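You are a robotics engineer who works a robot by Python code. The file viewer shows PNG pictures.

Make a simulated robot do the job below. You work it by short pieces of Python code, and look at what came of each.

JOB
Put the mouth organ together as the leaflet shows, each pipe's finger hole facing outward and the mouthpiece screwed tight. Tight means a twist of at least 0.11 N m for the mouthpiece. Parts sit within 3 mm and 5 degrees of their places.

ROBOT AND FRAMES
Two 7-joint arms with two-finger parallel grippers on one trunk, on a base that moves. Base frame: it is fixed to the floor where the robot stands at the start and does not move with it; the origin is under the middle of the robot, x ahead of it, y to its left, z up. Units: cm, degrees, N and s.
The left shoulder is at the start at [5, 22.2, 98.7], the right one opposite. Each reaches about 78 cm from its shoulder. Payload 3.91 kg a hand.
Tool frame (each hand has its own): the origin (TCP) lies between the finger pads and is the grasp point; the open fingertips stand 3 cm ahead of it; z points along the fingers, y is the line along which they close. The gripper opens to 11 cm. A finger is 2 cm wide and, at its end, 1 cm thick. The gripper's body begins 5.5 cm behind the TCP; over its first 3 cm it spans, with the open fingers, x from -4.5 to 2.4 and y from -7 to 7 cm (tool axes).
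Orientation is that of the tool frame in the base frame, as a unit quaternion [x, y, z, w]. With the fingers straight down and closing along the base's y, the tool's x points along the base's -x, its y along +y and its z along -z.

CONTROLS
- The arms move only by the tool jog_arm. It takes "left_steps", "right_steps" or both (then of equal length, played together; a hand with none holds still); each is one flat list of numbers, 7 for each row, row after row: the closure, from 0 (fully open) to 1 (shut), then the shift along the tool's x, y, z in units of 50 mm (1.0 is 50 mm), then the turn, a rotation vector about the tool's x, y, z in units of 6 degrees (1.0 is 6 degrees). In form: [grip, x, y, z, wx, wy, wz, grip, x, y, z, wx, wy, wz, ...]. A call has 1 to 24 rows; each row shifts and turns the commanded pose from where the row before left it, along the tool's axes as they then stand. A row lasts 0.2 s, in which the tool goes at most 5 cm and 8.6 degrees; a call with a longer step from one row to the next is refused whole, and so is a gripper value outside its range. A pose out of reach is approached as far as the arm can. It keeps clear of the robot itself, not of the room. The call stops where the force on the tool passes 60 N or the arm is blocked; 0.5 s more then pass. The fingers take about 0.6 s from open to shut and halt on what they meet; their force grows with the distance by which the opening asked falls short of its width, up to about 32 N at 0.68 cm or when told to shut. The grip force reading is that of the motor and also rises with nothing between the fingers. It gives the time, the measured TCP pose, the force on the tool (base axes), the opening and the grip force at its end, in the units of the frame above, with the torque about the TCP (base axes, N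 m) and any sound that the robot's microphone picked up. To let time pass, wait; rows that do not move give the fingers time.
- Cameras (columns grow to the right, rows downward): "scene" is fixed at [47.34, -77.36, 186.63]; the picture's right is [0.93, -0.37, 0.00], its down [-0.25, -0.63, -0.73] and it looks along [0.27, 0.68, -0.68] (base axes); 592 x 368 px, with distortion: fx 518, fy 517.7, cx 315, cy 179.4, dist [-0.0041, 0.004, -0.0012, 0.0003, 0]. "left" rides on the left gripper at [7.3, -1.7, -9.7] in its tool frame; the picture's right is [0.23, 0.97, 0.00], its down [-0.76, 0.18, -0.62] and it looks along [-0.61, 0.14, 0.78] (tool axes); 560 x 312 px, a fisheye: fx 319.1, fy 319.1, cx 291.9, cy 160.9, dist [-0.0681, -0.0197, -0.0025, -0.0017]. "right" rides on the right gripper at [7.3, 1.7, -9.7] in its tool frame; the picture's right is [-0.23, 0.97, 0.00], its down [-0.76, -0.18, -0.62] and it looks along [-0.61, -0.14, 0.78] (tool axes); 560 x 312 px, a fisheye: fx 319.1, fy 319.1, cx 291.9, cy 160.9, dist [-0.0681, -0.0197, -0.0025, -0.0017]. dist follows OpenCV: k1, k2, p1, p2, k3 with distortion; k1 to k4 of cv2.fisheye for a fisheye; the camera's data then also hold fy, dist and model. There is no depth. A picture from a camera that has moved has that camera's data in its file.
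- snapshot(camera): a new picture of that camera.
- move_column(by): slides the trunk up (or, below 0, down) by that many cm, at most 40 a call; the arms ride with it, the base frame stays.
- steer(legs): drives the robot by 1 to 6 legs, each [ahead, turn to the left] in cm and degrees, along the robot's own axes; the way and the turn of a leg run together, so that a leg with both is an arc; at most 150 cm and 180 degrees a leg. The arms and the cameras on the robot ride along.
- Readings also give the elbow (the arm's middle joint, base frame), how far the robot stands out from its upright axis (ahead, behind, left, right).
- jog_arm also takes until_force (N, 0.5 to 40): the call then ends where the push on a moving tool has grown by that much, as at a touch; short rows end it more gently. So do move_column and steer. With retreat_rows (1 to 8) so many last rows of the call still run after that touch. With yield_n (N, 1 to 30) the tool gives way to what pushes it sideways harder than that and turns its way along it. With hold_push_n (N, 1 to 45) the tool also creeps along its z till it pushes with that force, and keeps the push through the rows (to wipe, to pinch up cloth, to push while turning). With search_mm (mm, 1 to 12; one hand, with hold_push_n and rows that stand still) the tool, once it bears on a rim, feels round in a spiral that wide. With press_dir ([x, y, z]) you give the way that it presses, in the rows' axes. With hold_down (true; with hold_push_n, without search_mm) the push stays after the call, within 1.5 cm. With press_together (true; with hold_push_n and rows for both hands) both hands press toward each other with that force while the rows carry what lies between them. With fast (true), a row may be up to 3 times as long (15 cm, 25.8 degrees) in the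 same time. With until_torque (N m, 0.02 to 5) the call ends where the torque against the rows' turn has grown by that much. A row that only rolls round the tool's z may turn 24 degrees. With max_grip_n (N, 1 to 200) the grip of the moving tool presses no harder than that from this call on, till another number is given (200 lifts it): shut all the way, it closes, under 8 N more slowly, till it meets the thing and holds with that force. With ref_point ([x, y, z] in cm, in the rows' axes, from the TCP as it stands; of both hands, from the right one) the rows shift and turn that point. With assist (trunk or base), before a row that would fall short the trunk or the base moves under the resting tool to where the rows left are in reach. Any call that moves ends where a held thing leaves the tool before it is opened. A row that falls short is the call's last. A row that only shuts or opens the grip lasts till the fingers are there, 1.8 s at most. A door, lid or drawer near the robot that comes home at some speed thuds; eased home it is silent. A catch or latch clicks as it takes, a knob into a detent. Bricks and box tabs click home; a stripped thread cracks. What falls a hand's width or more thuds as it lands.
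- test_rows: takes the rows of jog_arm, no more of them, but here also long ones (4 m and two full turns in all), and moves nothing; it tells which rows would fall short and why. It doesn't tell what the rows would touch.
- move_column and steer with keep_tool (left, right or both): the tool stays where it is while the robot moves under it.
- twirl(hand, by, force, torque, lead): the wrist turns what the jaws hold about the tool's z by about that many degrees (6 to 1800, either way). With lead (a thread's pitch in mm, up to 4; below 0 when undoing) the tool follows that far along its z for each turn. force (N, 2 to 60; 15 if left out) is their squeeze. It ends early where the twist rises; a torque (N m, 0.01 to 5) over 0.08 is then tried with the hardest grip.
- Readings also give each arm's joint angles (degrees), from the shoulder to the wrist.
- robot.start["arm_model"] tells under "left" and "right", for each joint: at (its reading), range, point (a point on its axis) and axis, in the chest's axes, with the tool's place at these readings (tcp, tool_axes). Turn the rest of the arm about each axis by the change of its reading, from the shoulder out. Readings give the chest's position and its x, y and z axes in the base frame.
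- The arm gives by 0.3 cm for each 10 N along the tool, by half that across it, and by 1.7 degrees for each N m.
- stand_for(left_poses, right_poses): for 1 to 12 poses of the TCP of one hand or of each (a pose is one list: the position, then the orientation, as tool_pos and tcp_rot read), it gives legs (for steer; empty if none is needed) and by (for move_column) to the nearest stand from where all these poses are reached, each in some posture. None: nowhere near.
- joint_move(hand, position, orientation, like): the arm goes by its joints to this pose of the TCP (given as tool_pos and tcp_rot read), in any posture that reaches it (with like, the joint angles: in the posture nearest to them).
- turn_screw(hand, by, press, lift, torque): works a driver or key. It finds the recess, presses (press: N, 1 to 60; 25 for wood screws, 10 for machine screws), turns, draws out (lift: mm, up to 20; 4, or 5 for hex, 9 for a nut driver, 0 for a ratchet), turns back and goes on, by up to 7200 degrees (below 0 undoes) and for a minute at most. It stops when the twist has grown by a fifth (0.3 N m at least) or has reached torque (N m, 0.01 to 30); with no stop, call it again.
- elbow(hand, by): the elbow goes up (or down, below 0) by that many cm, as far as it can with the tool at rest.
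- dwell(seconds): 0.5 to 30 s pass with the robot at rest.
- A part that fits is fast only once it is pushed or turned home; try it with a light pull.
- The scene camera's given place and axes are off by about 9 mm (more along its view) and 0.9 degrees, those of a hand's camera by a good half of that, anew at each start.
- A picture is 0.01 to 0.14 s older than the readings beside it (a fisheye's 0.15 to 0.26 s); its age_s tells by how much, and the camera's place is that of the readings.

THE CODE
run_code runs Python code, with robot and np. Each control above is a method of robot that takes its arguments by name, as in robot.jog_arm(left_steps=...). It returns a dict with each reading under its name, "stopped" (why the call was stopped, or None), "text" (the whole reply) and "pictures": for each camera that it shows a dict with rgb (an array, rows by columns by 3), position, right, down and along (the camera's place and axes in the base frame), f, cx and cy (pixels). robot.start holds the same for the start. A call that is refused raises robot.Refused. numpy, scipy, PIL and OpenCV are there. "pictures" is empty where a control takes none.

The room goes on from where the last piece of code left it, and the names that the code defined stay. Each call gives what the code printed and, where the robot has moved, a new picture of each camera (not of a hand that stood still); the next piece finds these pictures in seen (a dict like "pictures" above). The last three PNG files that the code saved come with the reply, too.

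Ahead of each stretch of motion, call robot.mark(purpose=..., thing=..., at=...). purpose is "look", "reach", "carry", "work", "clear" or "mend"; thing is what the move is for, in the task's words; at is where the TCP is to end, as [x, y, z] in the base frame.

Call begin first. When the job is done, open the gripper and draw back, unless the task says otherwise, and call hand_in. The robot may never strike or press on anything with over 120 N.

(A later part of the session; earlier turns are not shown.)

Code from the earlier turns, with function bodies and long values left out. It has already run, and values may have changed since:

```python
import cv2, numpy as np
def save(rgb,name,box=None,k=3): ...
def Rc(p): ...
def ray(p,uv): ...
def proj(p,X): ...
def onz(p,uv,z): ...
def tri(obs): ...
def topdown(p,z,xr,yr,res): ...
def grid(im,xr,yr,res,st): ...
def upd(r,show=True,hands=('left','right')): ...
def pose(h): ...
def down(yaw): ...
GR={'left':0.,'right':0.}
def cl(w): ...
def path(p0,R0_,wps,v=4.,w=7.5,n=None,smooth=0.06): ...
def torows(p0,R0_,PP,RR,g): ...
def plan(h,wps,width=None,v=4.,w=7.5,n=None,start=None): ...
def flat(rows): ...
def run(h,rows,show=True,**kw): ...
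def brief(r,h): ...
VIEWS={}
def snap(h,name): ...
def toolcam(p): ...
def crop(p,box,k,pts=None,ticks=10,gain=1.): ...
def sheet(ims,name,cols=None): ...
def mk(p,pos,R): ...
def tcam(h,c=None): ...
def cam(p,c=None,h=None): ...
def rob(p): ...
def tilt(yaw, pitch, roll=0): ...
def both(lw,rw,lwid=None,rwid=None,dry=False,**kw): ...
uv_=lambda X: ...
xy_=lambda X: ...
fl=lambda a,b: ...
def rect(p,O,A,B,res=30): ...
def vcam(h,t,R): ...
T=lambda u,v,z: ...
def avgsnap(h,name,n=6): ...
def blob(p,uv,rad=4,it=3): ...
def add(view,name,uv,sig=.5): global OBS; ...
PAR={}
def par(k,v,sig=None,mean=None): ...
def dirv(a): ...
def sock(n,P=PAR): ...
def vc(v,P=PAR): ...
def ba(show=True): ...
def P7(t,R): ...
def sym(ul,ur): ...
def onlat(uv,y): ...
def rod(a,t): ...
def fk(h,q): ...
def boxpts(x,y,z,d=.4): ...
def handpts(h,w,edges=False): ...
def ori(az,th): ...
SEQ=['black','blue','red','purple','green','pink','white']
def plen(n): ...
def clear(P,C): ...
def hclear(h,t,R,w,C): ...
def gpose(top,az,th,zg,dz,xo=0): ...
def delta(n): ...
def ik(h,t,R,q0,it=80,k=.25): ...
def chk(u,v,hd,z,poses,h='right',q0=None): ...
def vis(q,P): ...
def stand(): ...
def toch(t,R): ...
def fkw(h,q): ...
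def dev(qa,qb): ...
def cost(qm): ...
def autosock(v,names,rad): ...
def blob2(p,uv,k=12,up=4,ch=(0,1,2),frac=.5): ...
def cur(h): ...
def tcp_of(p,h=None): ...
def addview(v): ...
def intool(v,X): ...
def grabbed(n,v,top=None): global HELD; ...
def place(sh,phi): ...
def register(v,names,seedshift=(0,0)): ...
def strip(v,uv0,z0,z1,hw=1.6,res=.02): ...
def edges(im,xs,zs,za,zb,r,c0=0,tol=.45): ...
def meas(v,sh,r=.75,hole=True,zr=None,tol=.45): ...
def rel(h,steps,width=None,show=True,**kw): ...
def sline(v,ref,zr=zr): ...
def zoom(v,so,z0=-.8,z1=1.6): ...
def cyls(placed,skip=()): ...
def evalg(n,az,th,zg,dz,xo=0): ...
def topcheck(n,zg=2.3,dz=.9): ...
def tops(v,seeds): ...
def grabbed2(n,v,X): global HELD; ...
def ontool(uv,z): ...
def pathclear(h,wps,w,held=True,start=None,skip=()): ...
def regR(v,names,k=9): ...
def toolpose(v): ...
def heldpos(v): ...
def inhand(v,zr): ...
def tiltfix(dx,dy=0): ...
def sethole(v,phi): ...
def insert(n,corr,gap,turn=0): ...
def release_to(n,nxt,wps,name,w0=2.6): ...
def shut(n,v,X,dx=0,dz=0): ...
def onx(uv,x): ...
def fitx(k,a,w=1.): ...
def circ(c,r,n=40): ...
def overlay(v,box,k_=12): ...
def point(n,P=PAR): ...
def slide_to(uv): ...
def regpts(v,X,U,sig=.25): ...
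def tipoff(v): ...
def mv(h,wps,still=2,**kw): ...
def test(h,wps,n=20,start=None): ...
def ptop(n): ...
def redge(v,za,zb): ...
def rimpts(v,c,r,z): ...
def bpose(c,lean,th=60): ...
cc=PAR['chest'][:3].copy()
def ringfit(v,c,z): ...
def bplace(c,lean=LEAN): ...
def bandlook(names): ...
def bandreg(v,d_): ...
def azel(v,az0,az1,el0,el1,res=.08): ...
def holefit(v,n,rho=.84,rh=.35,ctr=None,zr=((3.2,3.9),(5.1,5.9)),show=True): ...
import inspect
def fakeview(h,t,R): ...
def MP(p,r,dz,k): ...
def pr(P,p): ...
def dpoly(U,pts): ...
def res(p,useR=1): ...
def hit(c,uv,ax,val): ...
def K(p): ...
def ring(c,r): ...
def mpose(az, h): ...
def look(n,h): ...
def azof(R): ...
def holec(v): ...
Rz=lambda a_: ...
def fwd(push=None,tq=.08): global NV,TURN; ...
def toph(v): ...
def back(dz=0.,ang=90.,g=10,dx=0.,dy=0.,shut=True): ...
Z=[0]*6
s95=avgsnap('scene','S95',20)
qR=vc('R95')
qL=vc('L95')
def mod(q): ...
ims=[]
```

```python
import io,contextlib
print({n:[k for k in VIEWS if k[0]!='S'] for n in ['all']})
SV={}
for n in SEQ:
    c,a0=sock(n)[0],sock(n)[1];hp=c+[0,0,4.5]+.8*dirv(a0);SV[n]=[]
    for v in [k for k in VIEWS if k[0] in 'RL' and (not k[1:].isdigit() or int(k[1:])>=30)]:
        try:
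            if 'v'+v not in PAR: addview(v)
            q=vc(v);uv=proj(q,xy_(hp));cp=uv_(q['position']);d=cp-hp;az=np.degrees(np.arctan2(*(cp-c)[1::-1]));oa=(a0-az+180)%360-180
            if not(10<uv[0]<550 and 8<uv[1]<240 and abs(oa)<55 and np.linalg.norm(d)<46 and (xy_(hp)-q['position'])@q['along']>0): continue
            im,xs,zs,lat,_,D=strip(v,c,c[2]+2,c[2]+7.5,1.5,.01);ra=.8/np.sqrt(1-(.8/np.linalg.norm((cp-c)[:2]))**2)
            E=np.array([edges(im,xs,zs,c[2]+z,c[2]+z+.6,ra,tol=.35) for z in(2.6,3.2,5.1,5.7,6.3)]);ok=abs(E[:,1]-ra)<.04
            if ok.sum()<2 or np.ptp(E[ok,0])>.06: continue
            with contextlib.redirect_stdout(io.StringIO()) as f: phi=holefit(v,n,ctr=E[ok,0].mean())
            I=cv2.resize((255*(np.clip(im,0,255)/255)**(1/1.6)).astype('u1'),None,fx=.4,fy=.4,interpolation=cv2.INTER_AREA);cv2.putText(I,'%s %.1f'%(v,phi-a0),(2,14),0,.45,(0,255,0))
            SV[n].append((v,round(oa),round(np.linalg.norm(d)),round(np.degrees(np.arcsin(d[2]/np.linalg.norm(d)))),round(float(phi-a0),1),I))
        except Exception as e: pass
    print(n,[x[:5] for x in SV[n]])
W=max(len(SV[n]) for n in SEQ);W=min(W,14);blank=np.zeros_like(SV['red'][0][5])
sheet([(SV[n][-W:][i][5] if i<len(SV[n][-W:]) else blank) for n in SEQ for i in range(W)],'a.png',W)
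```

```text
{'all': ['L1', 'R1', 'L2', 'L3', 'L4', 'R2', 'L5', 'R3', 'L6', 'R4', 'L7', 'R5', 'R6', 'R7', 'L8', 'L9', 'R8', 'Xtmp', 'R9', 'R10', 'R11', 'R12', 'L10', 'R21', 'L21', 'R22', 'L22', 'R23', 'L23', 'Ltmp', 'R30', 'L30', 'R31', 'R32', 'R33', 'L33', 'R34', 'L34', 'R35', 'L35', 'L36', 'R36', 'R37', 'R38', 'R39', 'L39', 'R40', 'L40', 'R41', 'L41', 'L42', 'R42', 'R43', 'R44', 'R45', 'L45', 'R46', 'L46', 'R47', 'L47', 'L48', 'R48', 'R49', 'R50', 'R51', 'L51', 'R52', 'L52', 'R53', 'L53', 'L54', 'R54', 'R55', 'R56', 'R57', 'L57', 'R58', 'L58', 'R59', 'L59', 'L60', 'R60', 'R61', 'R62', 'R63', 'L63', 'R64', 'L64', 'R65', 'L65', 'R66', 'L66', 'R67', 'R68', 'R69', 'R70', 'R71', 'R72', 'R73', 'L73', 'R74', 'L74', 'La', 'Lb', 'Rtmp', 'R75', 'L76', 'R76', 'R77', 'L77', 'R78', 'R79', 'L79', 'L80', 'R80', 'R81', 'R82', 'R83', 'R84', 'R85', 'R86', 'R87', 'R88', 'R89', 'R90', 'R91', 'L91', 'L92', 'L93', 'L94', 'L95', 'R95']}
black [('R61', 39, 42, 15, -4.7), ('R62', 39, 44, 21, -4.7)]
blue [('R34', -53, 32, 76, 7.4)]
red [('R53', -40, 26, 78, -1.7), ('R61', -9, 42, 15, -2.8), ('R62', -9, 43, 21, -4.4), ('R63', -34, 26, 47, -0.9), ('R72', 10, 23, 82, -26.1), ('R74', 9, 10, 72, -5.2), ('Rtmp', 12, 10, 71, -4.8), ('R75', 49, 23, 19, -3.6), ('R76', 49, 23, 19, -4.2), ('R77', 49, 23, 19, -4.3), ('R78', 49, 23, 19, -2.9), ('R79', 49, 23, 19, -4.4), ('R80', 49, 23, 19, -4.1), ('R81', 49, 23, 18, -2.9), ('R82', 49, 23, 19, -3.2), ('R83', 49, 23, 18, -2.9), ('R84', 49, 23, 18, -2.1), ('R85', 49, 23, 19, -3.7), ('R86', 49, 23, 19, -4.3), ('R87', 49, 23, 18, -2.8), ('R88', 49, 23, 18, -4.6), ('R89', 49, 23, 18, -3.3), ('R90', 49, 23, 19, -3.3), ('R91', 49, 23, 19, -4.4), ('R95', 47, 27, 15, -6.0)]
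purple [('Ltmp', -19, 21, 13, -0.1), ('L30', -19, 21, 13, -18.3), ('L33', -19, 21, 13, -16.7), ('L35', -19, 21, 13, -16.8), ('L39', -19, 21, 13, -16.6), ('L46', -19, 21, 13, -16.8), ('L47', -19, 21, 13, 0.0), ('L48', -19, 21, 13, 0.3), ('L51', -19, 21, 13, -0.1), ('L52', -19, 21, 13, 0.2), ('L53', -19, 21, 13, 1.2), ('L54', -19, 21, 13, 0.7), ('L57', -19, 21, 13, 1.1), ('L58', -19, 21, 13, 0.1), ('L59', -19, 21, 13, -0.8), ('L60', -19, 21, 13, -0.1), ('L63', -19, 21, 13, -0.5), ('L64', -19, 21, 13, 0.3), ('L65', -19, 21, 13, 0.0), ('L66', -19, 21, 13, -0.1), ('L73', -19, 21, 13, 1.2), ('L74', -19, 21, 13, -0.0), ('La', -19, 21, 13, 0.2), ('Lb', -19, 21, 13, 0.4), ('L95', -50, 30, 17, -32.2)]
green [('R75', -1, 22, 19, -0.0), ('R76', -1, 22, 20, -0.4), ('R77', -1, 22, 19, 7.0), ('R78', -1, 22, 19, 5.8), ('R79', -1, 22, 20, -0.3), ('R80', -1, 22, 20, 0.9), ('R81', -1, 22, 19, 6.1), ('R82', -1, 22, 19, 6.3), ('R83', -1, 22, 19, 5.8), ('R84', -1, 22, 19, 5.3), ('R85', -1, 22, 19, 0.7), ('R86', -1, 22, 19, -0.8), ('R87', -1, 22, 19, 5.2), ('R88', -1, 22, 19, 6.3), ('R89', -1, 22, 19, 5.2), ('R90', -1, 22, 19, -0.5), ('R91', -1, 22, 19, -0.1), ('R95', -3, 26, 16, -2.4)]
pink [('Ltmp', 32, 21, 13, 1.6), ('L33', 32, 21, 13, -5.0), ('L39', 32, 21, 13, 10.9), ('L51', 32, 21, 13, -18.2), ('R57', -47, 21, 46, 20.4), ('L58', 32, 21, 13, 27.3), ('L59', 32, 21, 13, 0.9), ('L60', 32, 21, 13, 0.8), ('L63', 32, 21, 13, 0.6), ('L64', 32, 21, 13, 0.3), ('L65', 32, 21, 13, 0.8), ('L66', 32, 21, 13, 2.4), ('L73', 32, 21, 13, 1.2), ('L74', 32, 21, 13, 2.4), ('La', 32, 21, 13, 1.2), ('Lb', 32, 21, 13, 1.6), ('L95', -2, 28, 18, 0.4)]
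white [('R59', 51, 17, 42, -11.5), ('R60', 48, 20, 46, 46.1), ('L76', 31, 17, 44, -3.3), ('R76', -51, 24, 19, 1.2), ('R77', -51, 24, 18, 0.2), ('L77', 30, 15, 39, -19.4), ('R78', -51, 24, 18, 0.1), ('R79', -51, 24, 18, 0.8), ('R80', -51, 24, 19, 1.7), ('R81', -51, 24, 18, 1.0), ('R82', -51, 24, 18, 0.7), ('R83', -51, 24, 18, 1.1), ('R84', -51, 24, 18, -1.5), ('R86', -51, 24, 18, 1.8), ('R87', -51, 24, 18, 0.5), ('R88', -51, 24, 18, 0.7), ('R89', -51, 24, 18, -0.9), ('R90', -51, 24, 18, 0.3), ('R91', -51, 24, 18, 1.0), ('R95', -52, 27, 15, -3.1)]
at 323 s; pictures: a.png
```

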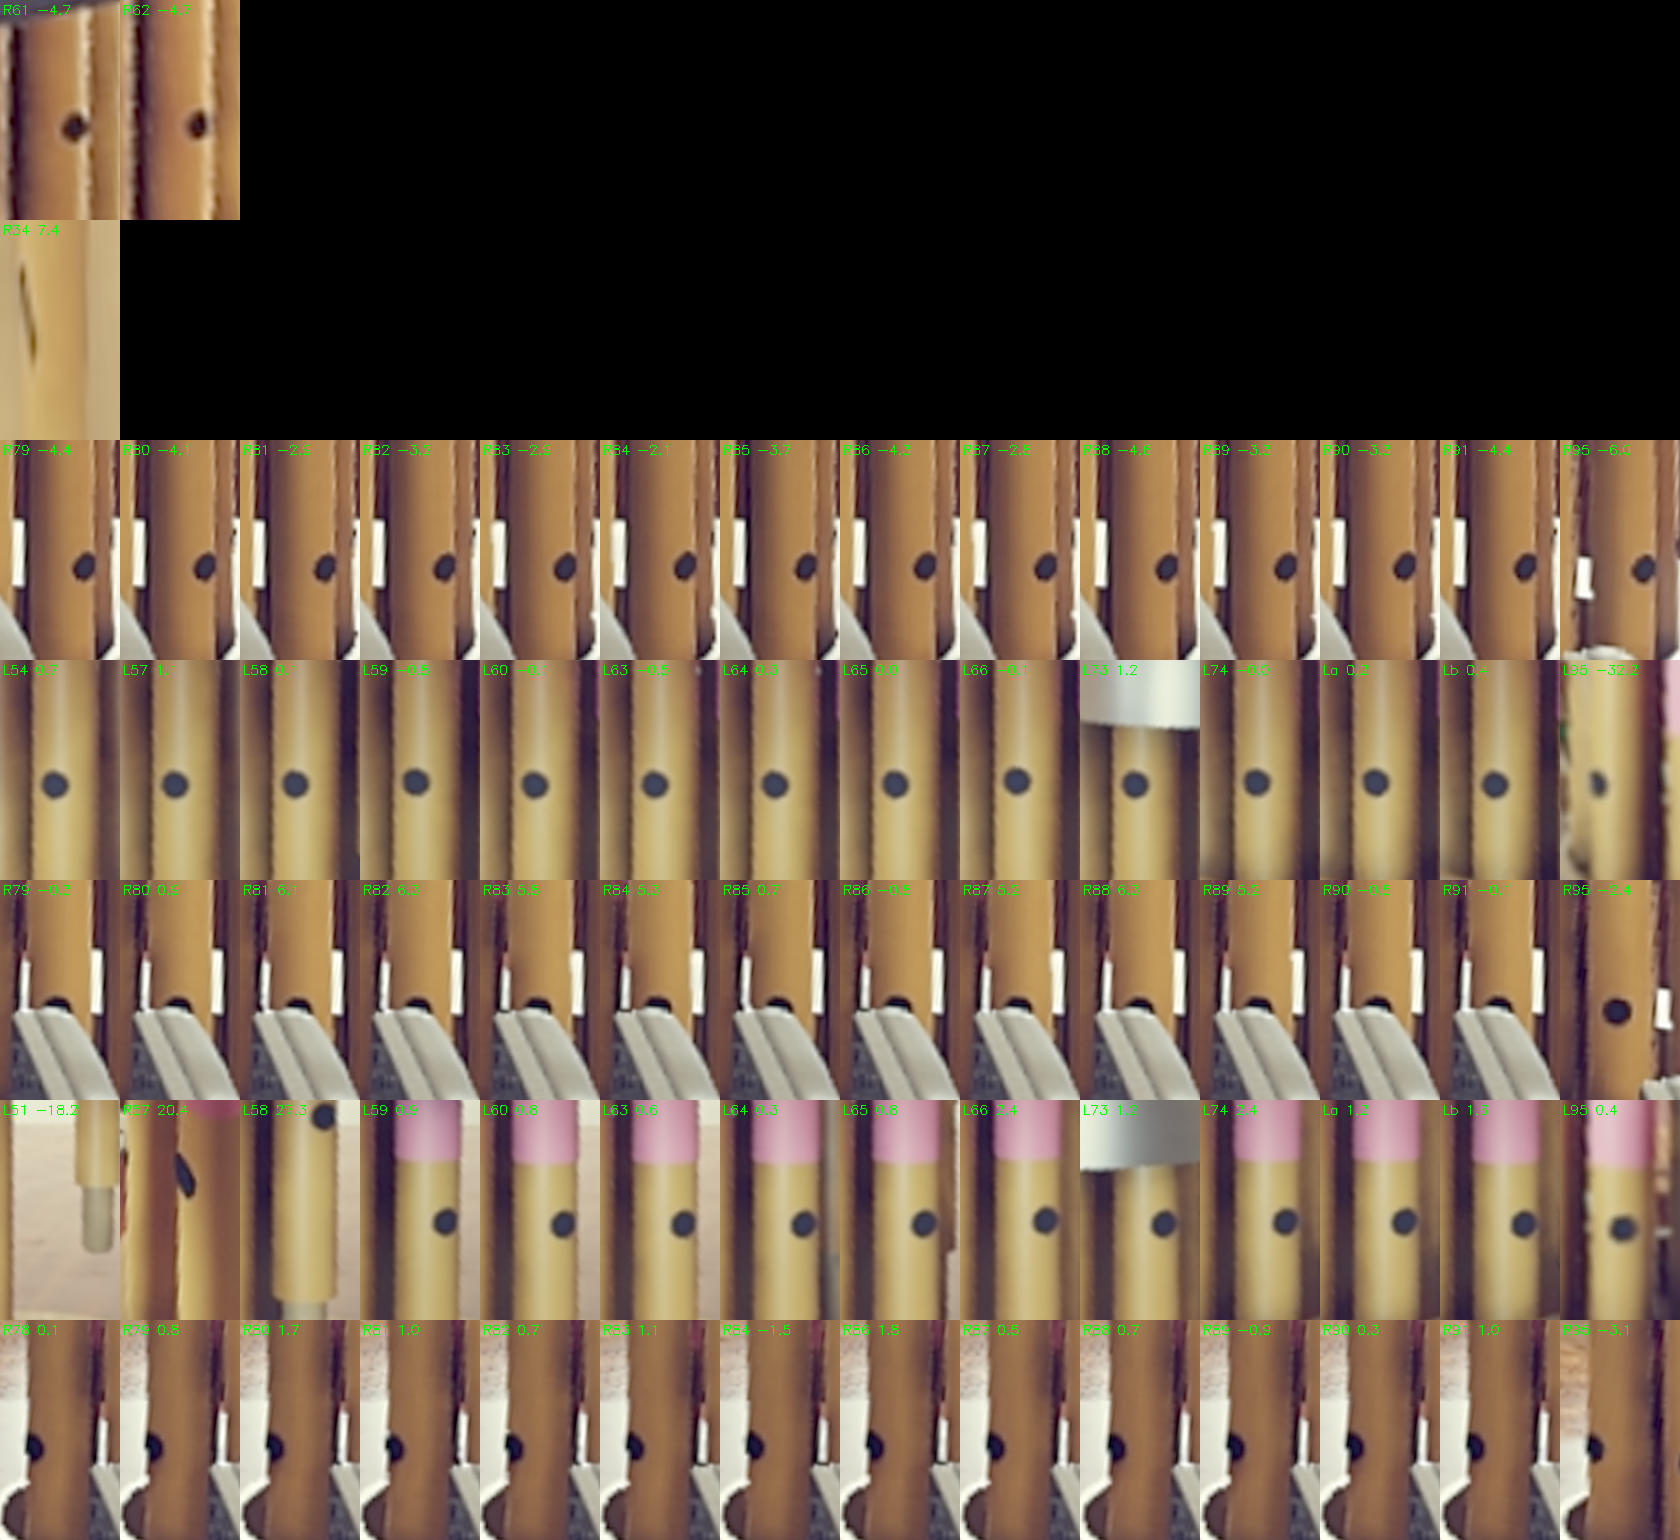

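```python
ims=[]
for n in('black','blue'):
    c,a0=sock(n)[0],sock(n)[1];hp=c+[0,0,4.5]+.8*dirv(a0);seen_=[]
    for v in [k for k in VIEWS if k[0] in 'RL' and (not k[1:].isdigit() or int(k[1:])>=34)][::-1]:
        q=vc(v);uv=proj(q,xy_(hp));cp=uv_(q['position']);d=cp-hp;az=np.degrees(np.arctan2(*(cp-c)[1::-1]));oa=(a0-az+180)%360-180
        if not(3<uv[0]<557 and 0<uv[1]<240 and abs(oa)<80 and np.linalg.norm(d)<46 and (xy_(hp)-q['position'])@q['along']>0): continue
        if any(np.linalg.norm(cp-x)<.5 for x in seen_): continue
        seen_.append(cp)
        im,xs,zs,lat,_,D=strip(v,c,c[2]+2,c[2]+7.5,1.4,.01);I=(255*(np.clip(im,0,255)/255)**(1/1.6)).astype('u1').copy()
        for x in(-.8,.8): I[::12,int((x-xs[0])/.01)]=(0,255,0)
        I=cv2.resize(I,None,fx=.6,fy=.6,interpolation=cv2.INTER_AREA);cv2.putText(I,'%s %s %d %d'%(n,v,oa,np.linalg.norm(d)),(2,14),0,.45,(0,255,0));ims.append(I)
        try: holefit(v,n)
        except Exception as e: print(v,e)
sheet(ims,'a.png',10)
```

```text
Rtmp black off-axis 75 edges [[0.018, 0.756], [0.011, 0.749]] ra 0.808 | error 13.0 deg | shape only 4.1 (shift 0.032)
R73 black off-axis 75 edges [[0.198, 0.805], [0.187, 0.809]] ra 0.809 | error -10.4 deg | shape only -12.6 (shift 0.028)
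R72 black off-axis 74 edges [[-0.091, 0.949], [0.076, 0.668]] ra 0.808 | error -5.3 deg | shape only -3.9 (shift -0.011)
R71 black off-axis 72 edges [[0.017, 0.8], [-0.024, 0.696]] ra 0.808 | error -20.5 deg | shape only -3.3 (shift -0.100)
R70 black off-axis 71 edges [[0.122, 0.667], [0.031, 0.735]] ra 0.808 | error -7.6 deg | shape only 5.4 (shift 0.183)
R63 black off-axis 18 edges [[-0.181, 0.745], [-0.227, 0.807]] ra 0.801 | error -4.6 deg | shape only 1.9 (shift -0.088)
R62 black off-axis 39 edges [[-0.022, 0.841], [-0.023, 0.818]] ra 0.800 | error -4.0 deg | shape only 16.7 (shift -0.200)
R61 black off-axis 39 edges [[-0.107, 0.802], [-0.094, 0.807]] ra 0.800 | error -4.4 deg | shape only 3.9 (shift -0.090)
R41 black off-axis -47 edges [[0.109, 0.733], [0.018, 0.77]] ra 0.807 | error -2.1 deg | shape only 1.0 (shift -0.040)
Lb blue off-axis -68 edges [[0.018, 0.878], [0.105, 0.787]] ra 0.800 | error 8.9 deg | shape only 47.3 (shift -0.502)
R63 blue off-axis 68 edges [[-0.245, 0.766], [-0.219, 0.794]] ra 0.801 | error 0.5 deg | shape only -2.6 (shift 0.028)
R36 blue off-axis -55 edges [[0.076, 0.778], [0.126, 0.811]] ra 0.803 | error 2.5 deg | shape only 5.1 (shift -0.029)
R35 blue off-axis -54 edges [[0.076, 0.759], [-0.057, 0.869]] ra 0.803 | error 0.4 deg | shape only 2.3 (shift -0.021)
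R34 blue off-axis -53 edges [[-0.09, 0.796], [-0.168, 0.834]] ra 0.804 | error 6.4 deg | shape only 11.0 (shift -0.099)
at 323 s; pictures: a.png
```

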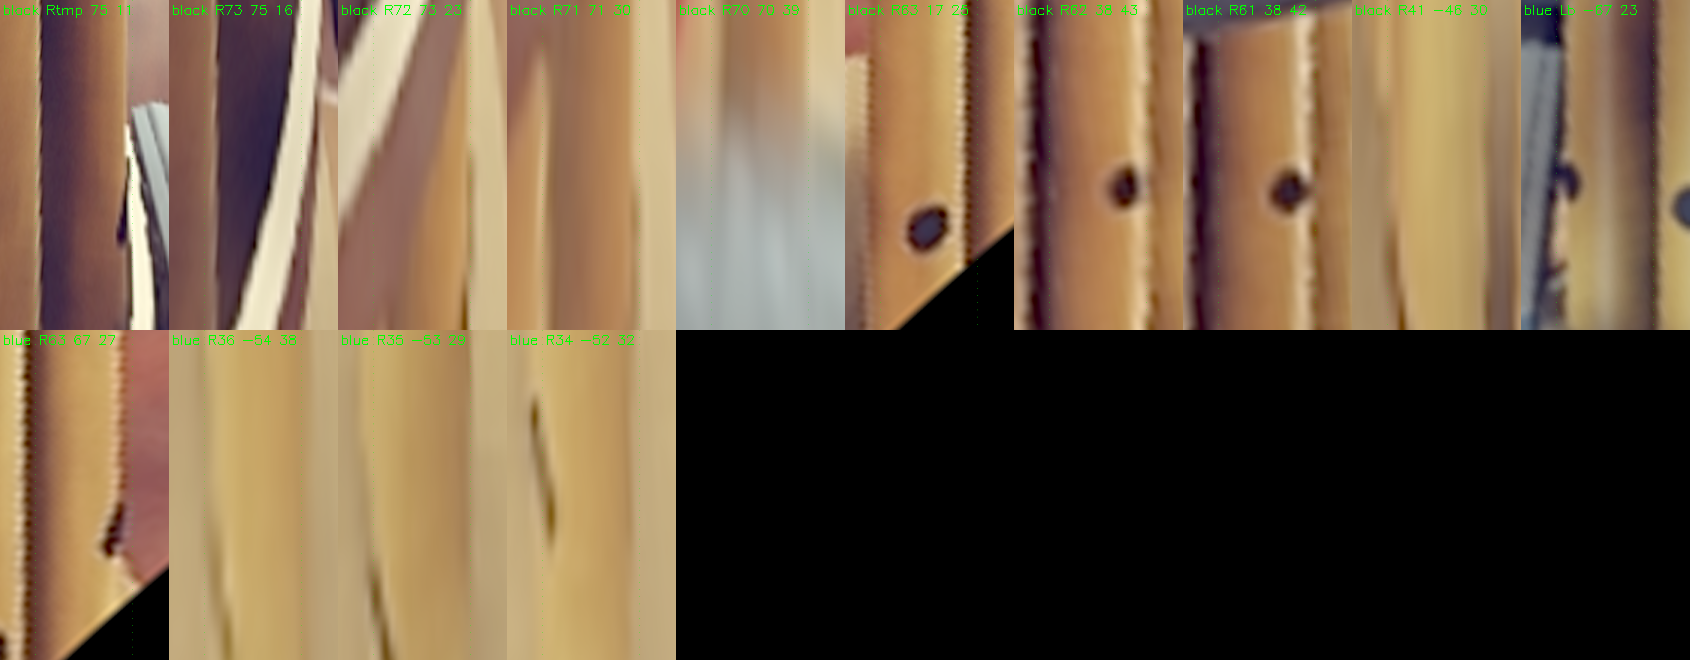

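```python
tR,RR_=cur('right');cr=sock('red')[0];cb=sock('black')[0];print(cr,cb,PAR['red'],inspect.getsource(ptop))
for az,th in((260,-90),(260,-75),(255,-75),(265,-90),(260,-60)):
    R=ori(az,th);gr=T(cr[0],cr[1],105.2)-R.apply([0,0,2.25]);gb=T(cb[0],cb[1],108.8)-R.apply([0,0,2.])
    pre=gr-xy_(3.*dirv(az))
    print(az,th,[None if x is None else (np.round(x[0]).tolist(),round(x[2])) for x in chk(*stand(),[(pre,R),(gr,R),(gb,R)],'right')])
    pathclear('right',[(pre,R),(gr,R)],3.4,held=False);print(hclear('right',gr,R,1.6,cyls(SEQ,['red'])),hclear('right',gb,R,1.6,cyls(SEQ,['black'])))
    test('right',[(pre,R),(gr,R),(gb,R)])
```

```text
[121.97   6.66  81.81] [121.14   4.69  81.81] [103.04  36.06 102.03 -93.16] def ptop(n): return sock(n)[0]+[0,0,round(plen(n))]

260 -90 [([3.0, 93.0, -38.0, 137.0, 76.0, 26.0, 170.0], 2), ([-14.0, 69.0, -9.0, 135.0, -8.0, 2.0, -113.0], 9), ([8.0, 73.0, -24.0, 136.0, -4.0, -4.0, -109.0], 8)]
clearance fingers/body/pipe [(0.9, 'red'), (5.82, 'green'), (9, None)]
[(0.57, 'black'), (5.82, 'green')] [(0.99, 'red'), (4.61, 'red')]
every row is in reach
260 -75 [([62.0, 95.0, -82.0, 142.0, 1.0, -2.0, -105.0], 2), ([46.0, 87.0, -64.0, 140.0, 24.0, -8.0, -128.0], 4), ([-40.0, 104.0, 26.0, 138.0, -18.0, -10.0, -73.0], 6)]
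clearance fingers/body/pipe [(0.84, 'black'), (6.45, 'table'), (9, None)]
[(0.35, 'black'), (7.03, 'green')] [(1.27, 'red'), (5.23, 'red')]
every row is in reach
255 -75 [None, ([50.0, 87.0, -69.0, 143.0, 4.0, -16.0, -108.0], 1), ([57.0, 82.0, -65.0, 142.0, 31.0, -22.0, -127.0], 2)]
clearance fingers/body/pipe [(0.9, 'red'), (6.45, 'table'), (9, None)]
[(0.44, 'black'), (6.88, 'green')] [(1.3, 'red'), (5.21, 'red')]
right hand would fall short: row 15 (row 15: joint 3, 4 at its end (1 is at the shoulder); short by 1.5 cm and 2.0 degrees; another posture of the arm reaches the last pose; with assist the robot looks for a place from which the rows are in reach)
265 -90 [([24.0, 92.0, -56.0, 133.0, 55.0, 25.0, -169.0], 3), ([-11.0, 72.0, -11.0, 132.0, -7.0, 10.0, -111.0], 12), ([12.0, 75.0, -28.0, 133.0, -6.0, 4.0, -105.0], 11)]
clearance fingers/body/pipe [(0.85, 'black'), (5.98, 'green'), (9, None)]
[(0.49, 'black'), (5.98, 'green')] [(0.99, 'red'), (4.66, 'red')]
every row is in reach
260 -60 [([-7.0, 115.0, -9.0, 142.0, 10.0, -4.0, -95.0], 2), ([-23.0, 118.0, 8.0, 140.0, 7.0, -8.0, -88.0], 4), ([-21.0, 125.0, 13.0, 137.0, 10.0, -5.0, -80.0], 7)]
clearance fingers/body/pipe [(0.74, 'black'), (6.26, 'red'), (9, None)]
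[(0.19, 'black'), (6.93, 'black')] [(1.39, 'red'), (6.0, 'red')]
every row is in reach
at 323 s; pictures: scene
```

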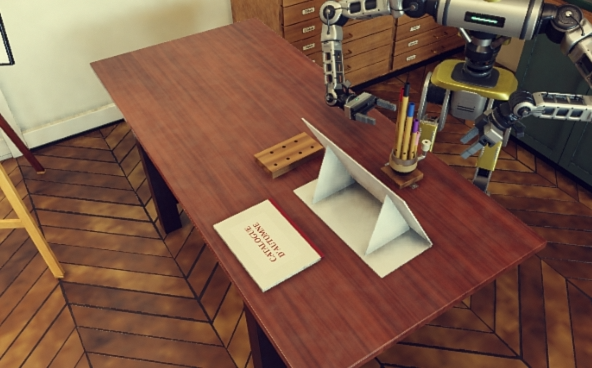

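```python
for az,th in((255,0),(260,-15),(260,-30),(270,-100),(268,-95)):
    R=ori(az,th);side=th<-80
    gr=T(cr[0],cr[1],105.2 if side else 105.9)-R.apply([0,0,2.4 if side else 2.]);gb=T(cb[0],cb[1],108.8)-R.apply([0,0,2.])
    pre=gr-(xy_(3.*dirv(az)) if side else xy_(1.5*dirv(az))-[0,0,2.5])
    print(az,th,[None if x is None else (np.round(x[0]).tolist(),round(x[2])) for x in chk(*stand(),[(pre,R),(gr,R),(gb,R)],'right')])
    w=[(pre,R),(gr,R)] if side else [(T(124.5,15,105),ori((283+2*az)/3,(-98+2*th)/3)),(pre,R),(gr,R)]
    pathclear('right',w,3.4,held=False);print(hclear('right',gr,R,1.6,cyls(SEQ,['red'])),hclear('right',gb,R,1.6,cyls(SEQ,['black'])))
    test('right',w+[(gb,R)])
```

```text
255 0 [([-42.0, 143.0, 54.0, 111.0, -56.0, 76.0, 15.0], 4), ([-47.0, 145.0, 54.0, 109.0, -59.0, 73.0, 16.0], 2), ([115.0, 38.0, -100.0, 102.0, -69.0, 92.0, 21.0], 23)]
clearance fingers/body/pipe [(0.9, 'red'), (3.59, 'black'), (9, None)]
[(0.43, 'black'), (3.59, 'black')] [(1.08, 'red'), (9, None)]
every row is in reach
260 -15 [([-35.0, 134.0, 47.0, 120.0, -61.0, 61.0, 10.0], 13), ([-40.0, 136.0, 47.0, 120.0, -64.0, 57.0, 12.0], 11), ([-41.0, 139.0, 52.0, 113.0, -60.0, 61.0, 10.0], 8)]
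clearance fingers/body/pipe [(0.69, 'black'), (4.06, 'black'), (9, None)]
[(0.12, 'black'), (4.06, 'black')] [(0.98, 'red'), (8.68, 'red')]
every row is in reach
260 -30 [([-23.0, 128.0, 32.0, 129.0, -64.0, 41.0, 8.0], 15), ([-30.0, 130.0, 34.0, 129.0, -71.0, 38.0, 13.0], 15), ([-33.0, 132.0, 41.0, 123.0, -66.0, 43.0, 11.0], 15)]
clearance fingers/body/pipe [(0.62, 'black'), (4.81, 'black'), (9, None)]
[(-0.01, 'black'), (4.81, 'black')] [(1.14, 'red'), (7.78, 'red')]
every row is in reach
270 -100 [([-22.0, 67.0, -3.0, 125.0, 5.0, 30.0, -126.0], 19), ([-10.0, 60.0, -11.0, 124.0, -11.0, 25.0, -113.0], 20), ([3.0, 63.0, -19.0, 126.0, -10.0, 18.0, -108.0], 18)]
clearance fingers/body/pipe [(0.68, 'black'), (5.4, 'green'), (9, None)]
[(0.41, 'black'), (5.4, 'green')] [(0.5, 'red'), (3.82, 'green')]
every row is in reach
268 -95 [([-0.0, 89.0, -33.0, 129.0, 46.0, 31.0, -161.0], 11), ([-11.0, 66.0, -10.0, 128.0, -9.0, 18.0, -112.0], 16), ([6.0, 69.0, -22.0, 129.0, -9.0, 12.0, -106.0], 15)]
clearance fingers/body/pipe [(0.81, 'black'), (5.81, 'green'), (9, None)]
[(0.51, 'black'), (5.81, 'green')] [(0.74, 'red'), (4.29, 'red')]
every row is in reach
at 323 s; pictures: scene
```

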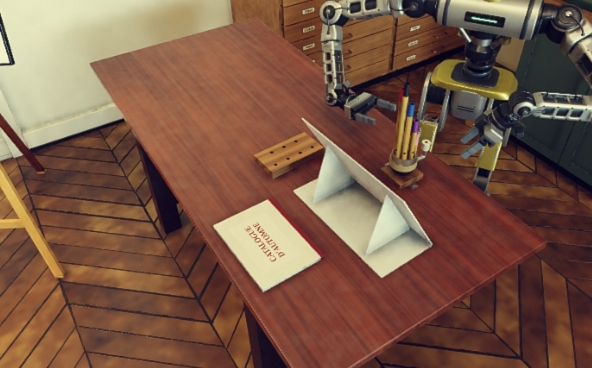

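```python
R_=ori(266.5,-93);gr=T(cr[0],cr[1],105.4)-R_.apply([0,0,2.4]);pre=gr-xy_(3.*dirv(266.5))-[0,0,1.]
w=[(pre,R_),(gr,R_)];m=pathclear('right',w,3.4,held=False);tr=test('right',w)
if m>.6 and 'every row' in tr['text']:
    robot.mark(purpose='mend',thing='red pipe',at=[float(x) for x in gr])
    r=mv('right',w,still=3,width=3.4,v=2.5,start=(tR,RR_))
    p=avgsnap('right','R96',8);addview('R96');q=vc('R96')
    print(intool('R96',ptop('red')),intool('R96',ptop('black')))
    pts=proj(q,xy_(np.vstack([ring(ptop('red'),.8),ring(ptop('black'),.8),ring(ptop('green'),.8)])))
    sheet([crop(p,(190,0,390,220),4,gain=1.3),crop(p,(190,0,390,220),4,pts,gain=1.3)],'a.png',2)
```

```text
clearance fingers/body/pipe [(0.88, 'black'), (5.94, 'green'), (9, None)]
every row is in reach
time: 326.1
right_tool_pos: [117.93, 33.49, 105.34]
right_tcp_rot: [0.519, -0.451, 0.546, 0.478]
right_ft_force: [-0.1, -1.1, -0.4]
right_mean force: [-0.09, -0.33, -0.16]
right_ft_torque: [0.03, -0.01, 0.01]
right_grip_width: 3.42
right_grip_force: 0.0
right_joint angles: [9.9, 81.9, -38.1, 130.6, 47.3, 19.3, -163.2]
right_elbow: [115.97, 80.05, 112.87]
right joints allow a turn about the tool's z of: [340.0, -120.0]
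robot x, y, heading: [157.33, 48.67, -135.4]
chest position: [157.68, 48.57, 117.88]
stops so far: 2
noise 4.035187632354111
[1.33 0.05 2.48] [4.22 0.76 4.67]
at 326 s; pictures: scene, right, a.png
```

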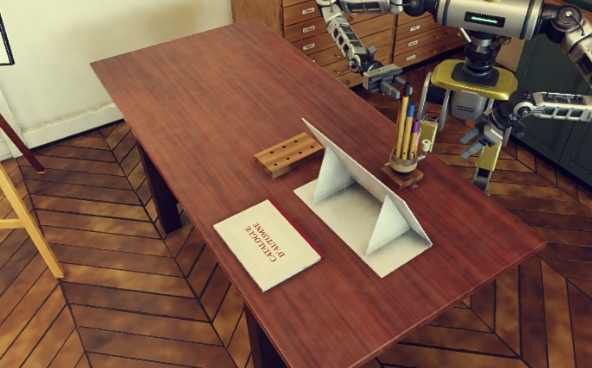

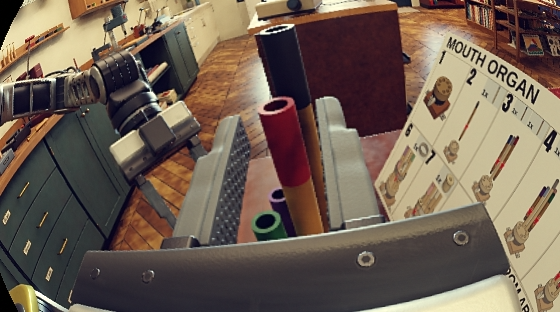

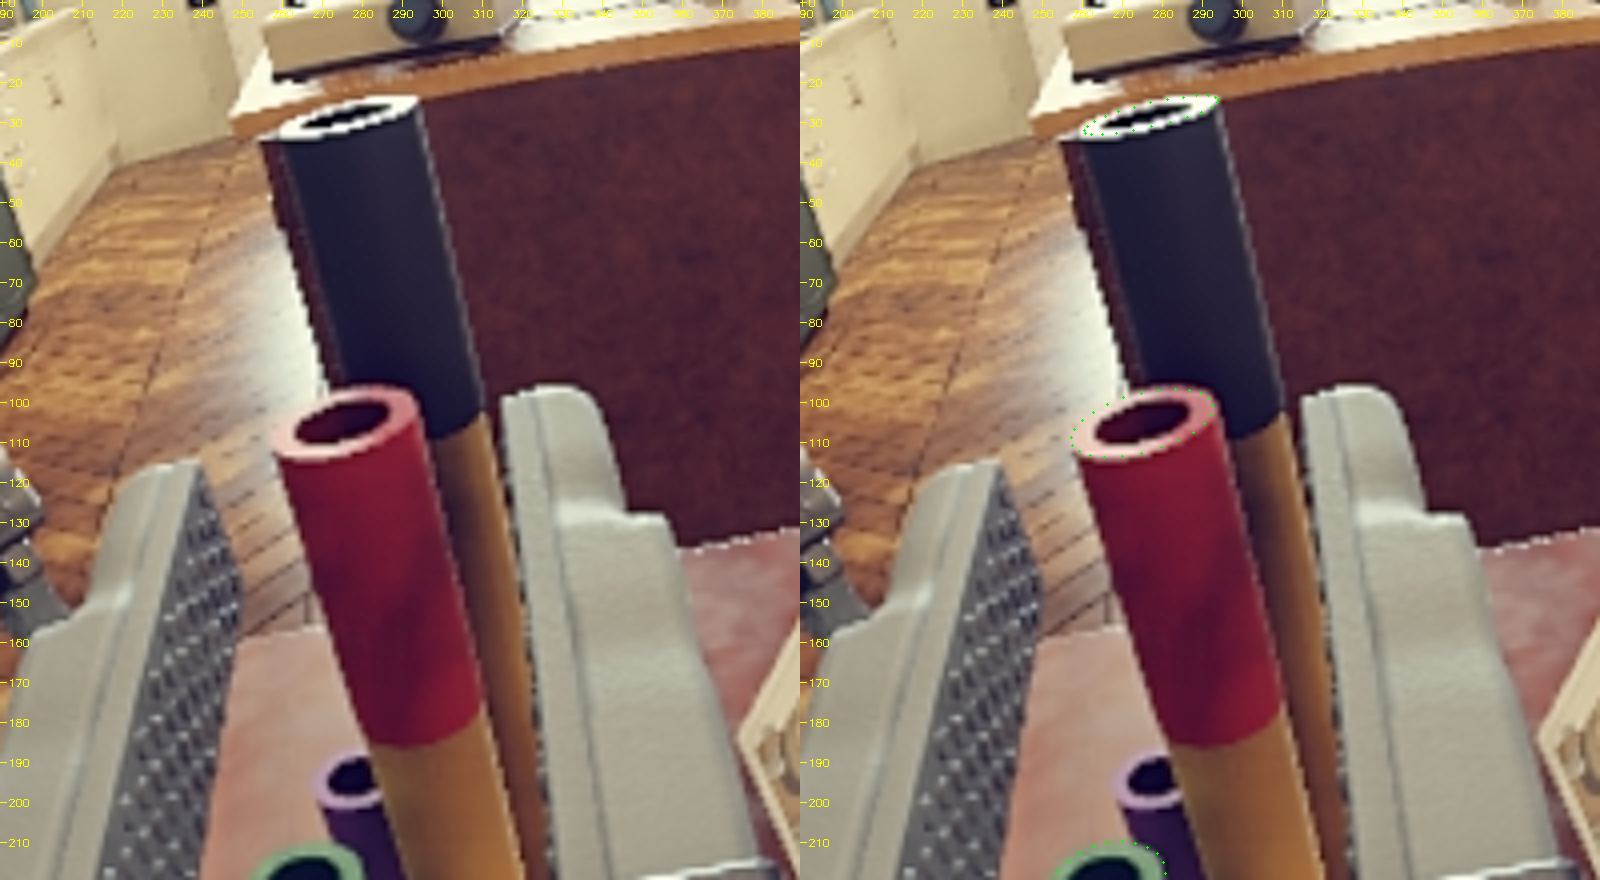

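```python
def twist(pt,deg):
    r=run('right',[[GR['right'],0,pt[1]/5,0,0,0,0],[1,0,0,0,0,0,0]] if abs(pt[1])>.05 else [[1,0,0,0,0,0,0]],False,max_grip_n=9)
    t0,R0=cur('right');print('shut',r['right_grip_width'],r['right_grip_force'],r['right_ft_force'],r['stopped'])
    up=R0.inv().apply([0,0,1.])
    r=run('right',[[1,0,0,0]+list(up*deg/3/6)]*3+[[1,0,0,0,0,0,0]]*2,False,ref_point=[0.,0.,float(pt[2])])
    t1,R1=cur('right');print('turned',np.degrees((R1*R0.inv()).as_rotvec()),'axis moved',t1+R1.apply([0,0,pt[2]])-t0-R0.apply([0,0,pt[2]]),r['right_grip_width'],r['right_mean force'],r['right_ft_torque'],r['stopped'])
    return t1,R1
t1,R1=twist([0,.08,2.41],3.6)
Rb=ori(268,-93);d=xy_(cb-cr);gb=t1+R1.apply([0,0,2.41])+d+[0,0,3.3]-Rb.apply([0,0,2.2])
w=[(t1+[0,0,2.4],R1),(gb,Rb)];m=pathclear('right',w,3.2,held=False)
if m>.4:
    robot.mark(purpose='mend',thing='black pipe',at=[float(x) for x in gb])
    g3=cl(3.2);r=run('right',[[g3]+Z]+plan('right',w,3.2,v=1.6,start=(t1,R1))+[[g3]+Z]*2)
    p=avgsnap('right','R97',8);addview('R97');q=vc('R97')
    print(intool('R97',ptop('red')),intool('R97',ptop('black')))
    pts=proj(q,xy_(np.vstack([ring(ptop('red'),.8),ring(ptop('black'),.8),ring(ptop('blue'),.8)])))
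    sheet([crop(p,(190,40,390,260),4,gain=1.3),crop(p,(190,40,390,260),4,pts,gain=1.3)],'a.png',2)
```

```text
shut 1.49 5.6 [0.2, 0.8, 0.2] None
turned [ 0.03 -0.12  3.81] axis moved [-0.04 -0.03  0.13] 1.49 [0.02, -0.07, -0.28] [-0.01, 0.0, 0.02] None
clearance fingers/body/pipe [(0.51, 'black'), (4.77, 'red'), (9, None)]
time: 330.9
right_tool_pos: [117.25, 31.25, 108.78]
right_tcp_rot: [0.526, -0.444, 0.553, 0.47]
right_ft_force: [0.3, -0.5, 0.3]
right_mean force: [-0.05, 0.34, -0.53]
right_ft_torque: [0.01, -0.01, -0.01]
right_grip_width: 3.19
right_grip_force: 0.1
right_joint angles: [23.2, 79.0, -41.9, 129.8, 32.5, 12.9, -142.6]
right_elbow: [114.97, 78.75, 112.11]
right joints allow a turn about the tool's z of: [340.0, -120.0]
robot x, y, heading: [157.33, 48.67, -135.4]
chest position: [157.67, 48.58, 117.88]
stops so far: 2
noise 3.3892329207445195
[-1.95 -0.86  0.24] [ 0.94 -0.09  2.39]
at 331 s; pictures: scene, right, a.png
```

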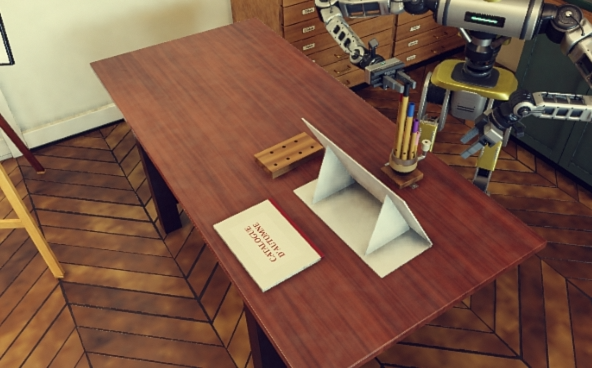

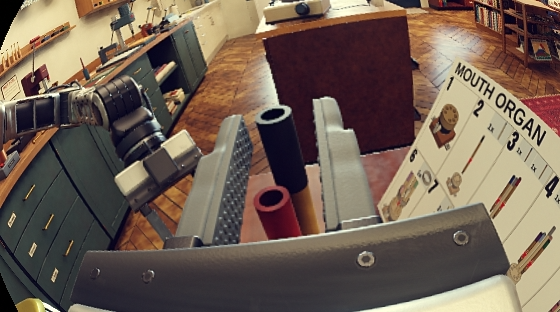

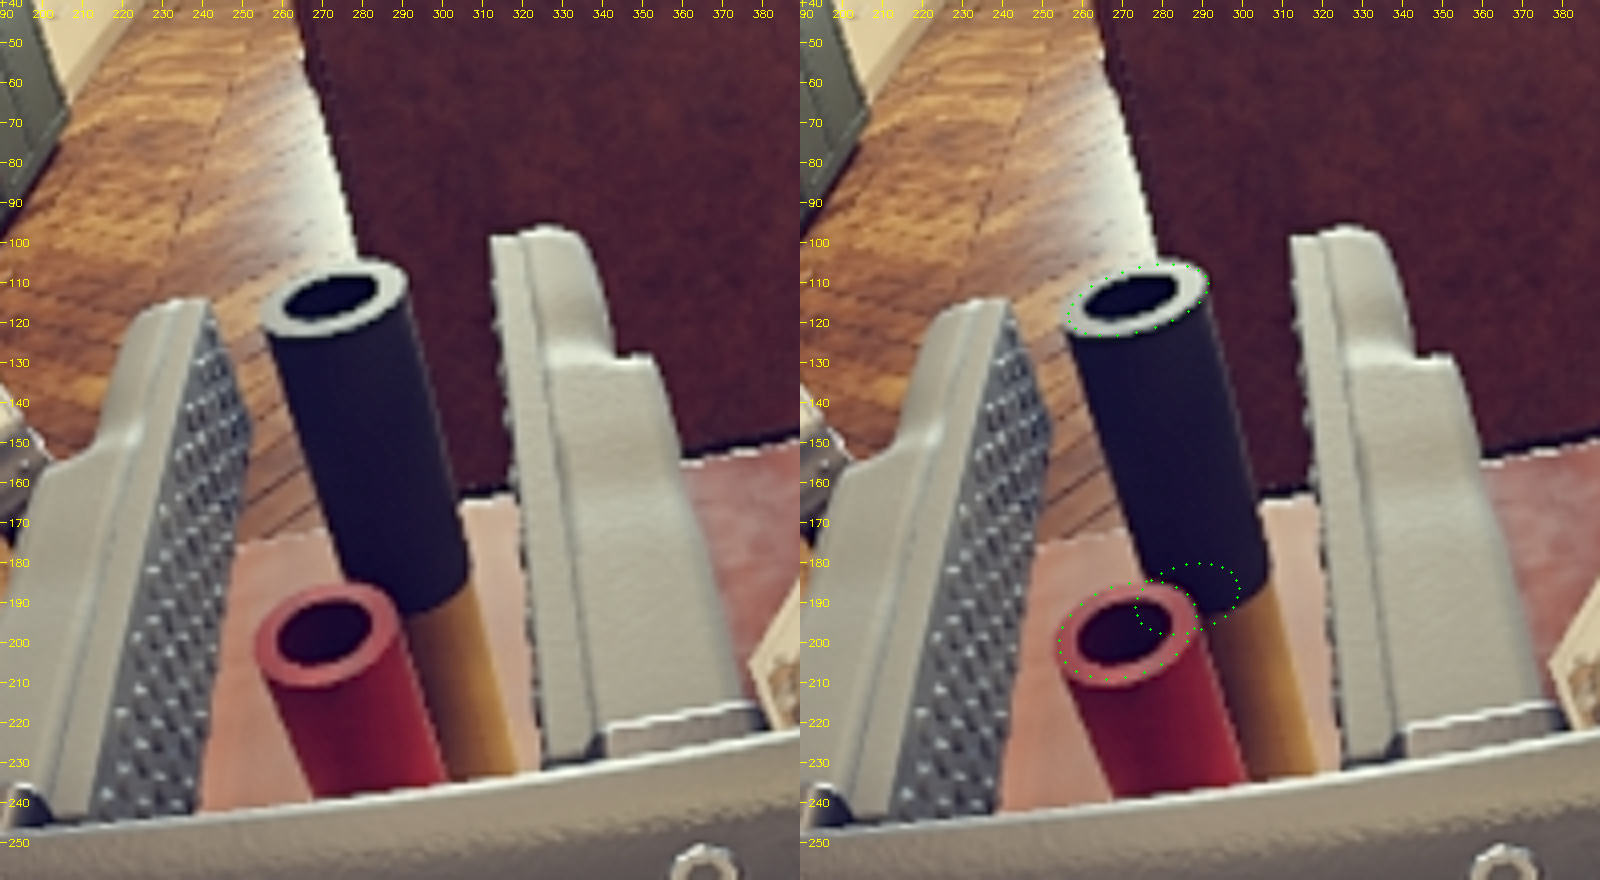

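```python
t1,R1=twist([0,-.12,2.34],2.8)
RE=(T(118.5,21,89),ori(298,-98))
w=[(t1+xy_(np.array([0,7.,0])),R1),RE];m=pathclear('right',w,3.2,held=False);pathclear('right',w,9,held=False);tr=test('right',w)
q=fakeview('right',*RE);print(uv_(q['position']),proj(q,xy_(np.array([sock(n)[0]+[0,0,4.5]+.8*dirv(sock(n)[1]) for n in('green','red','black')]))))
if m>.4 and 'every row' in tr['text']:
    robot.mark(purpose='clear',thing='black pipe',at=[float(x) for x in RE[0]])
    g9=cl(10);r=run('right',[[g3]+Z]+plan('right',w,10,v=3,start=(t1,R1))+[[g9]+Z]*2)
    p=avgsnap('right','R98',40);addview('R98');q=vc('R98')
    sheet([crop(p,(180,20,380,200),4,gain=1.3),crop(p,(180,20,380,200),4,mod(q),gain=1.3)],'a.png',2)
```

```text
shut 1.5 9.1 [-0.8, 0.3, -1.0] None
turned [ 0.01 -0.04  2.84] axis moved [ 0.02  0.08 -0.01] 1.49 [-0.3, 0.11, -0.3] [0.04, 0.01, -0.03] None
clearance fingers/body/pipe [(0.71, 'black'), (5.21, 'red'), (9, None)]
clearance fingers/body/pipe [(3.04, 'red'), (5.21, 'red'), (9, None)]
every row is in reach
[111.43  29.51  95.29] [[311.76 101.13]
 [344.9   96.53]
 [366.43  86.06]]
time: 336.9
right_tool_pos: [111.8, 44.26, 89.08]
right_tcp_rot: [0.591, -0.279, 0.684, 0.324]
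right_ft_force: [0.3, -0.2, 0.8]
right_mean force: [-0.2, -0.03, -0.08]
right_ft_torque: [-0.02, 0.01, 0.01]
right_grip_width: 9.99
right_grip_force: 0.0
right_joint angles: [21.2, 63.8, -57.7, 72.1, -3.9, 86.5, -129.2]
right_elbow: [115.7, 75.0, 104.6]
right joints allow a turn about the tool's z of: [320.0, -80.0]
robot x, y, heading: [157.33, 48.66, -135.4]
chest position: [157.67, 48.57, 117.86]
stops so far: 2
noise 4.932672832981239
at 337 s; pictures: scene, right, a.png
```

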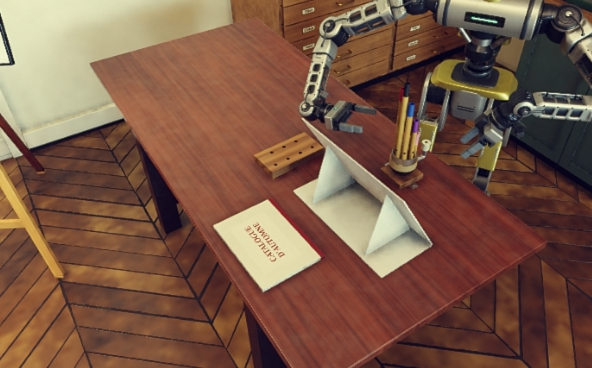

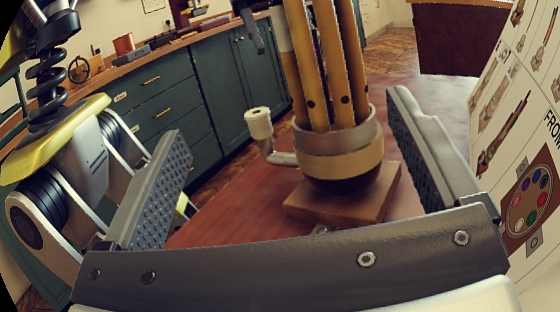

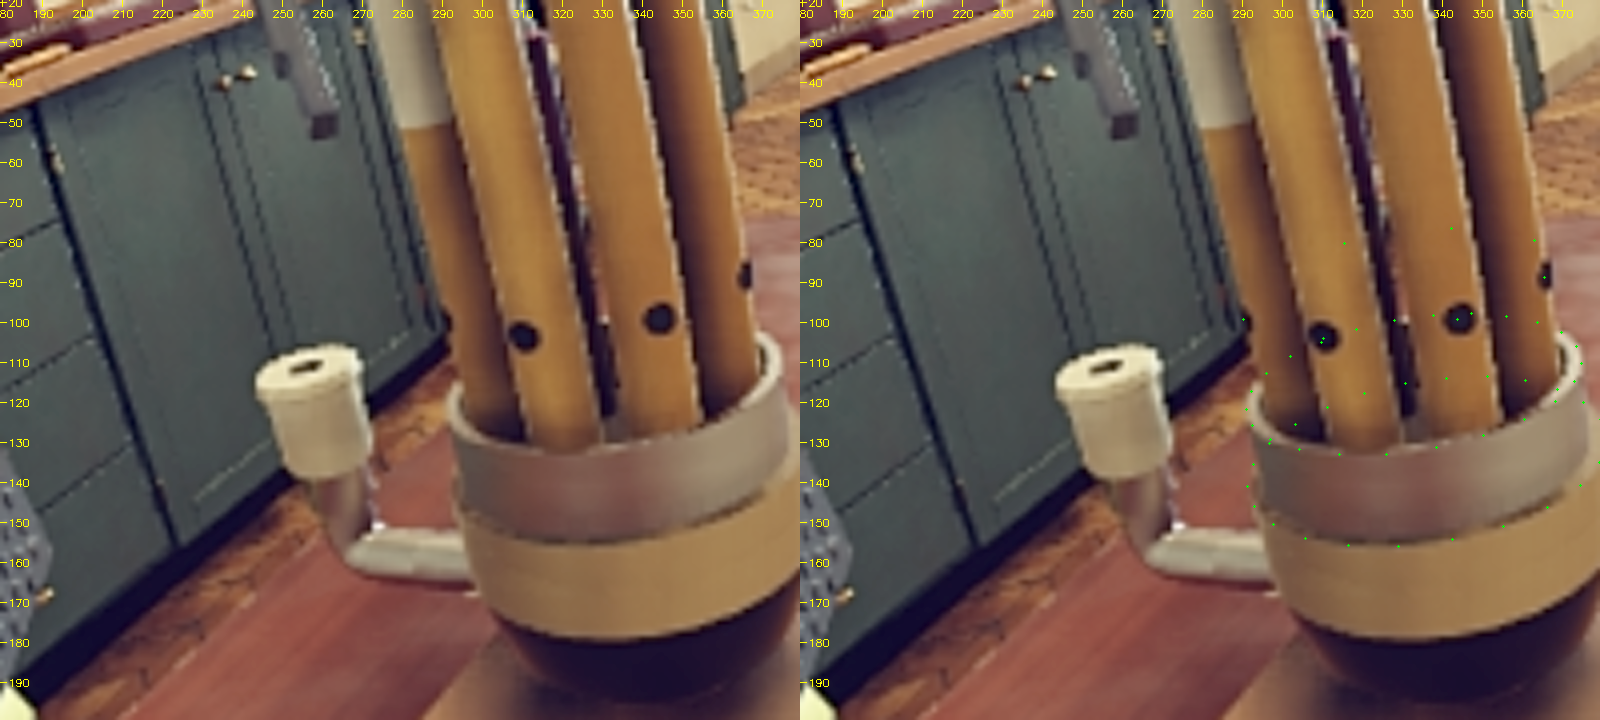

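```python
for n in('green','red','black'):
    c=sock(n)[0];im,xs,zs,lat,az,D=strip('R98',c,c[2]+1.5,c[2]+9,1.3,.01)
    E=np.array([edges(im,xs,zs,c[2]+z,c[2]+z+.6,.8,tol=.2) for z in(2.4,2.9,3.4,5.1,5.7,6.3,6.9)]);print(n,E.round(2).tolist());ok=abs(E[:,1]-.8)<.05
    holefit('R98',n,ctr=E[ok,0].mean() if ok.any() else None)
s99=avgsnap('scene','S99',10);s0=robot.start['pictures']['scene']['rgb']
sheet([cv2.resize(x,None,fx=1.5,fy=1.5,interpolation=cv2.INTER_CUBIC) for x in(s0,s99['rgb'])],'a.png',2)
sheet([crop(avgsnap('left','L99',10),(165,20,335,215),4,gain=1.3,ticks=0)[::-1,::-1].copy(),crop(s99,(370,70,450,200),6,gain=1.2)],'b.png',2)
```

```text
green [[0.04, 0.82], [0.04, 0.82], [0.04, 0.83], [0.04, 0.83], [0.04, 0.82], [0.03, 0.84], [0.03, 0.82]]
R98 green off-axis -30 edges [[0.044, 0.824], [0.033, 0.82]] ra 0.800 | error -1.5 deg | shape only -3.7 (shift 0.027)
red [[0.07, 0.84], [0.08, 0.82], [0.1, 0.82], [0.01, 0.89], [0.03, 0.87], [-0.01, 0.93], [0.0, 0.9]]
R98 red off-axis 20 edges [[0.09, 0.82], [0.01, 0.898]] ra 0.800 | error -1.7 deg | shape only 1.0 (shift -0.036)
black [[0.19, 0.82], [0.08, 0.69], [0.05, 0.71], [0.08, 0.72], [0.06, 0.68], [0.08, 0.73], [0.1, 0.71]]
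R98 black off-axis 68 edges [[0.044, 0.702], [0.08, 0.715]] ra 0.800 | error -15.8 deg | shape only 1.8 (shift -0.131)
noise 0.7102748598869933
noise 3.7461662555909108
at 337 s; pictures: a.png, b.png
```

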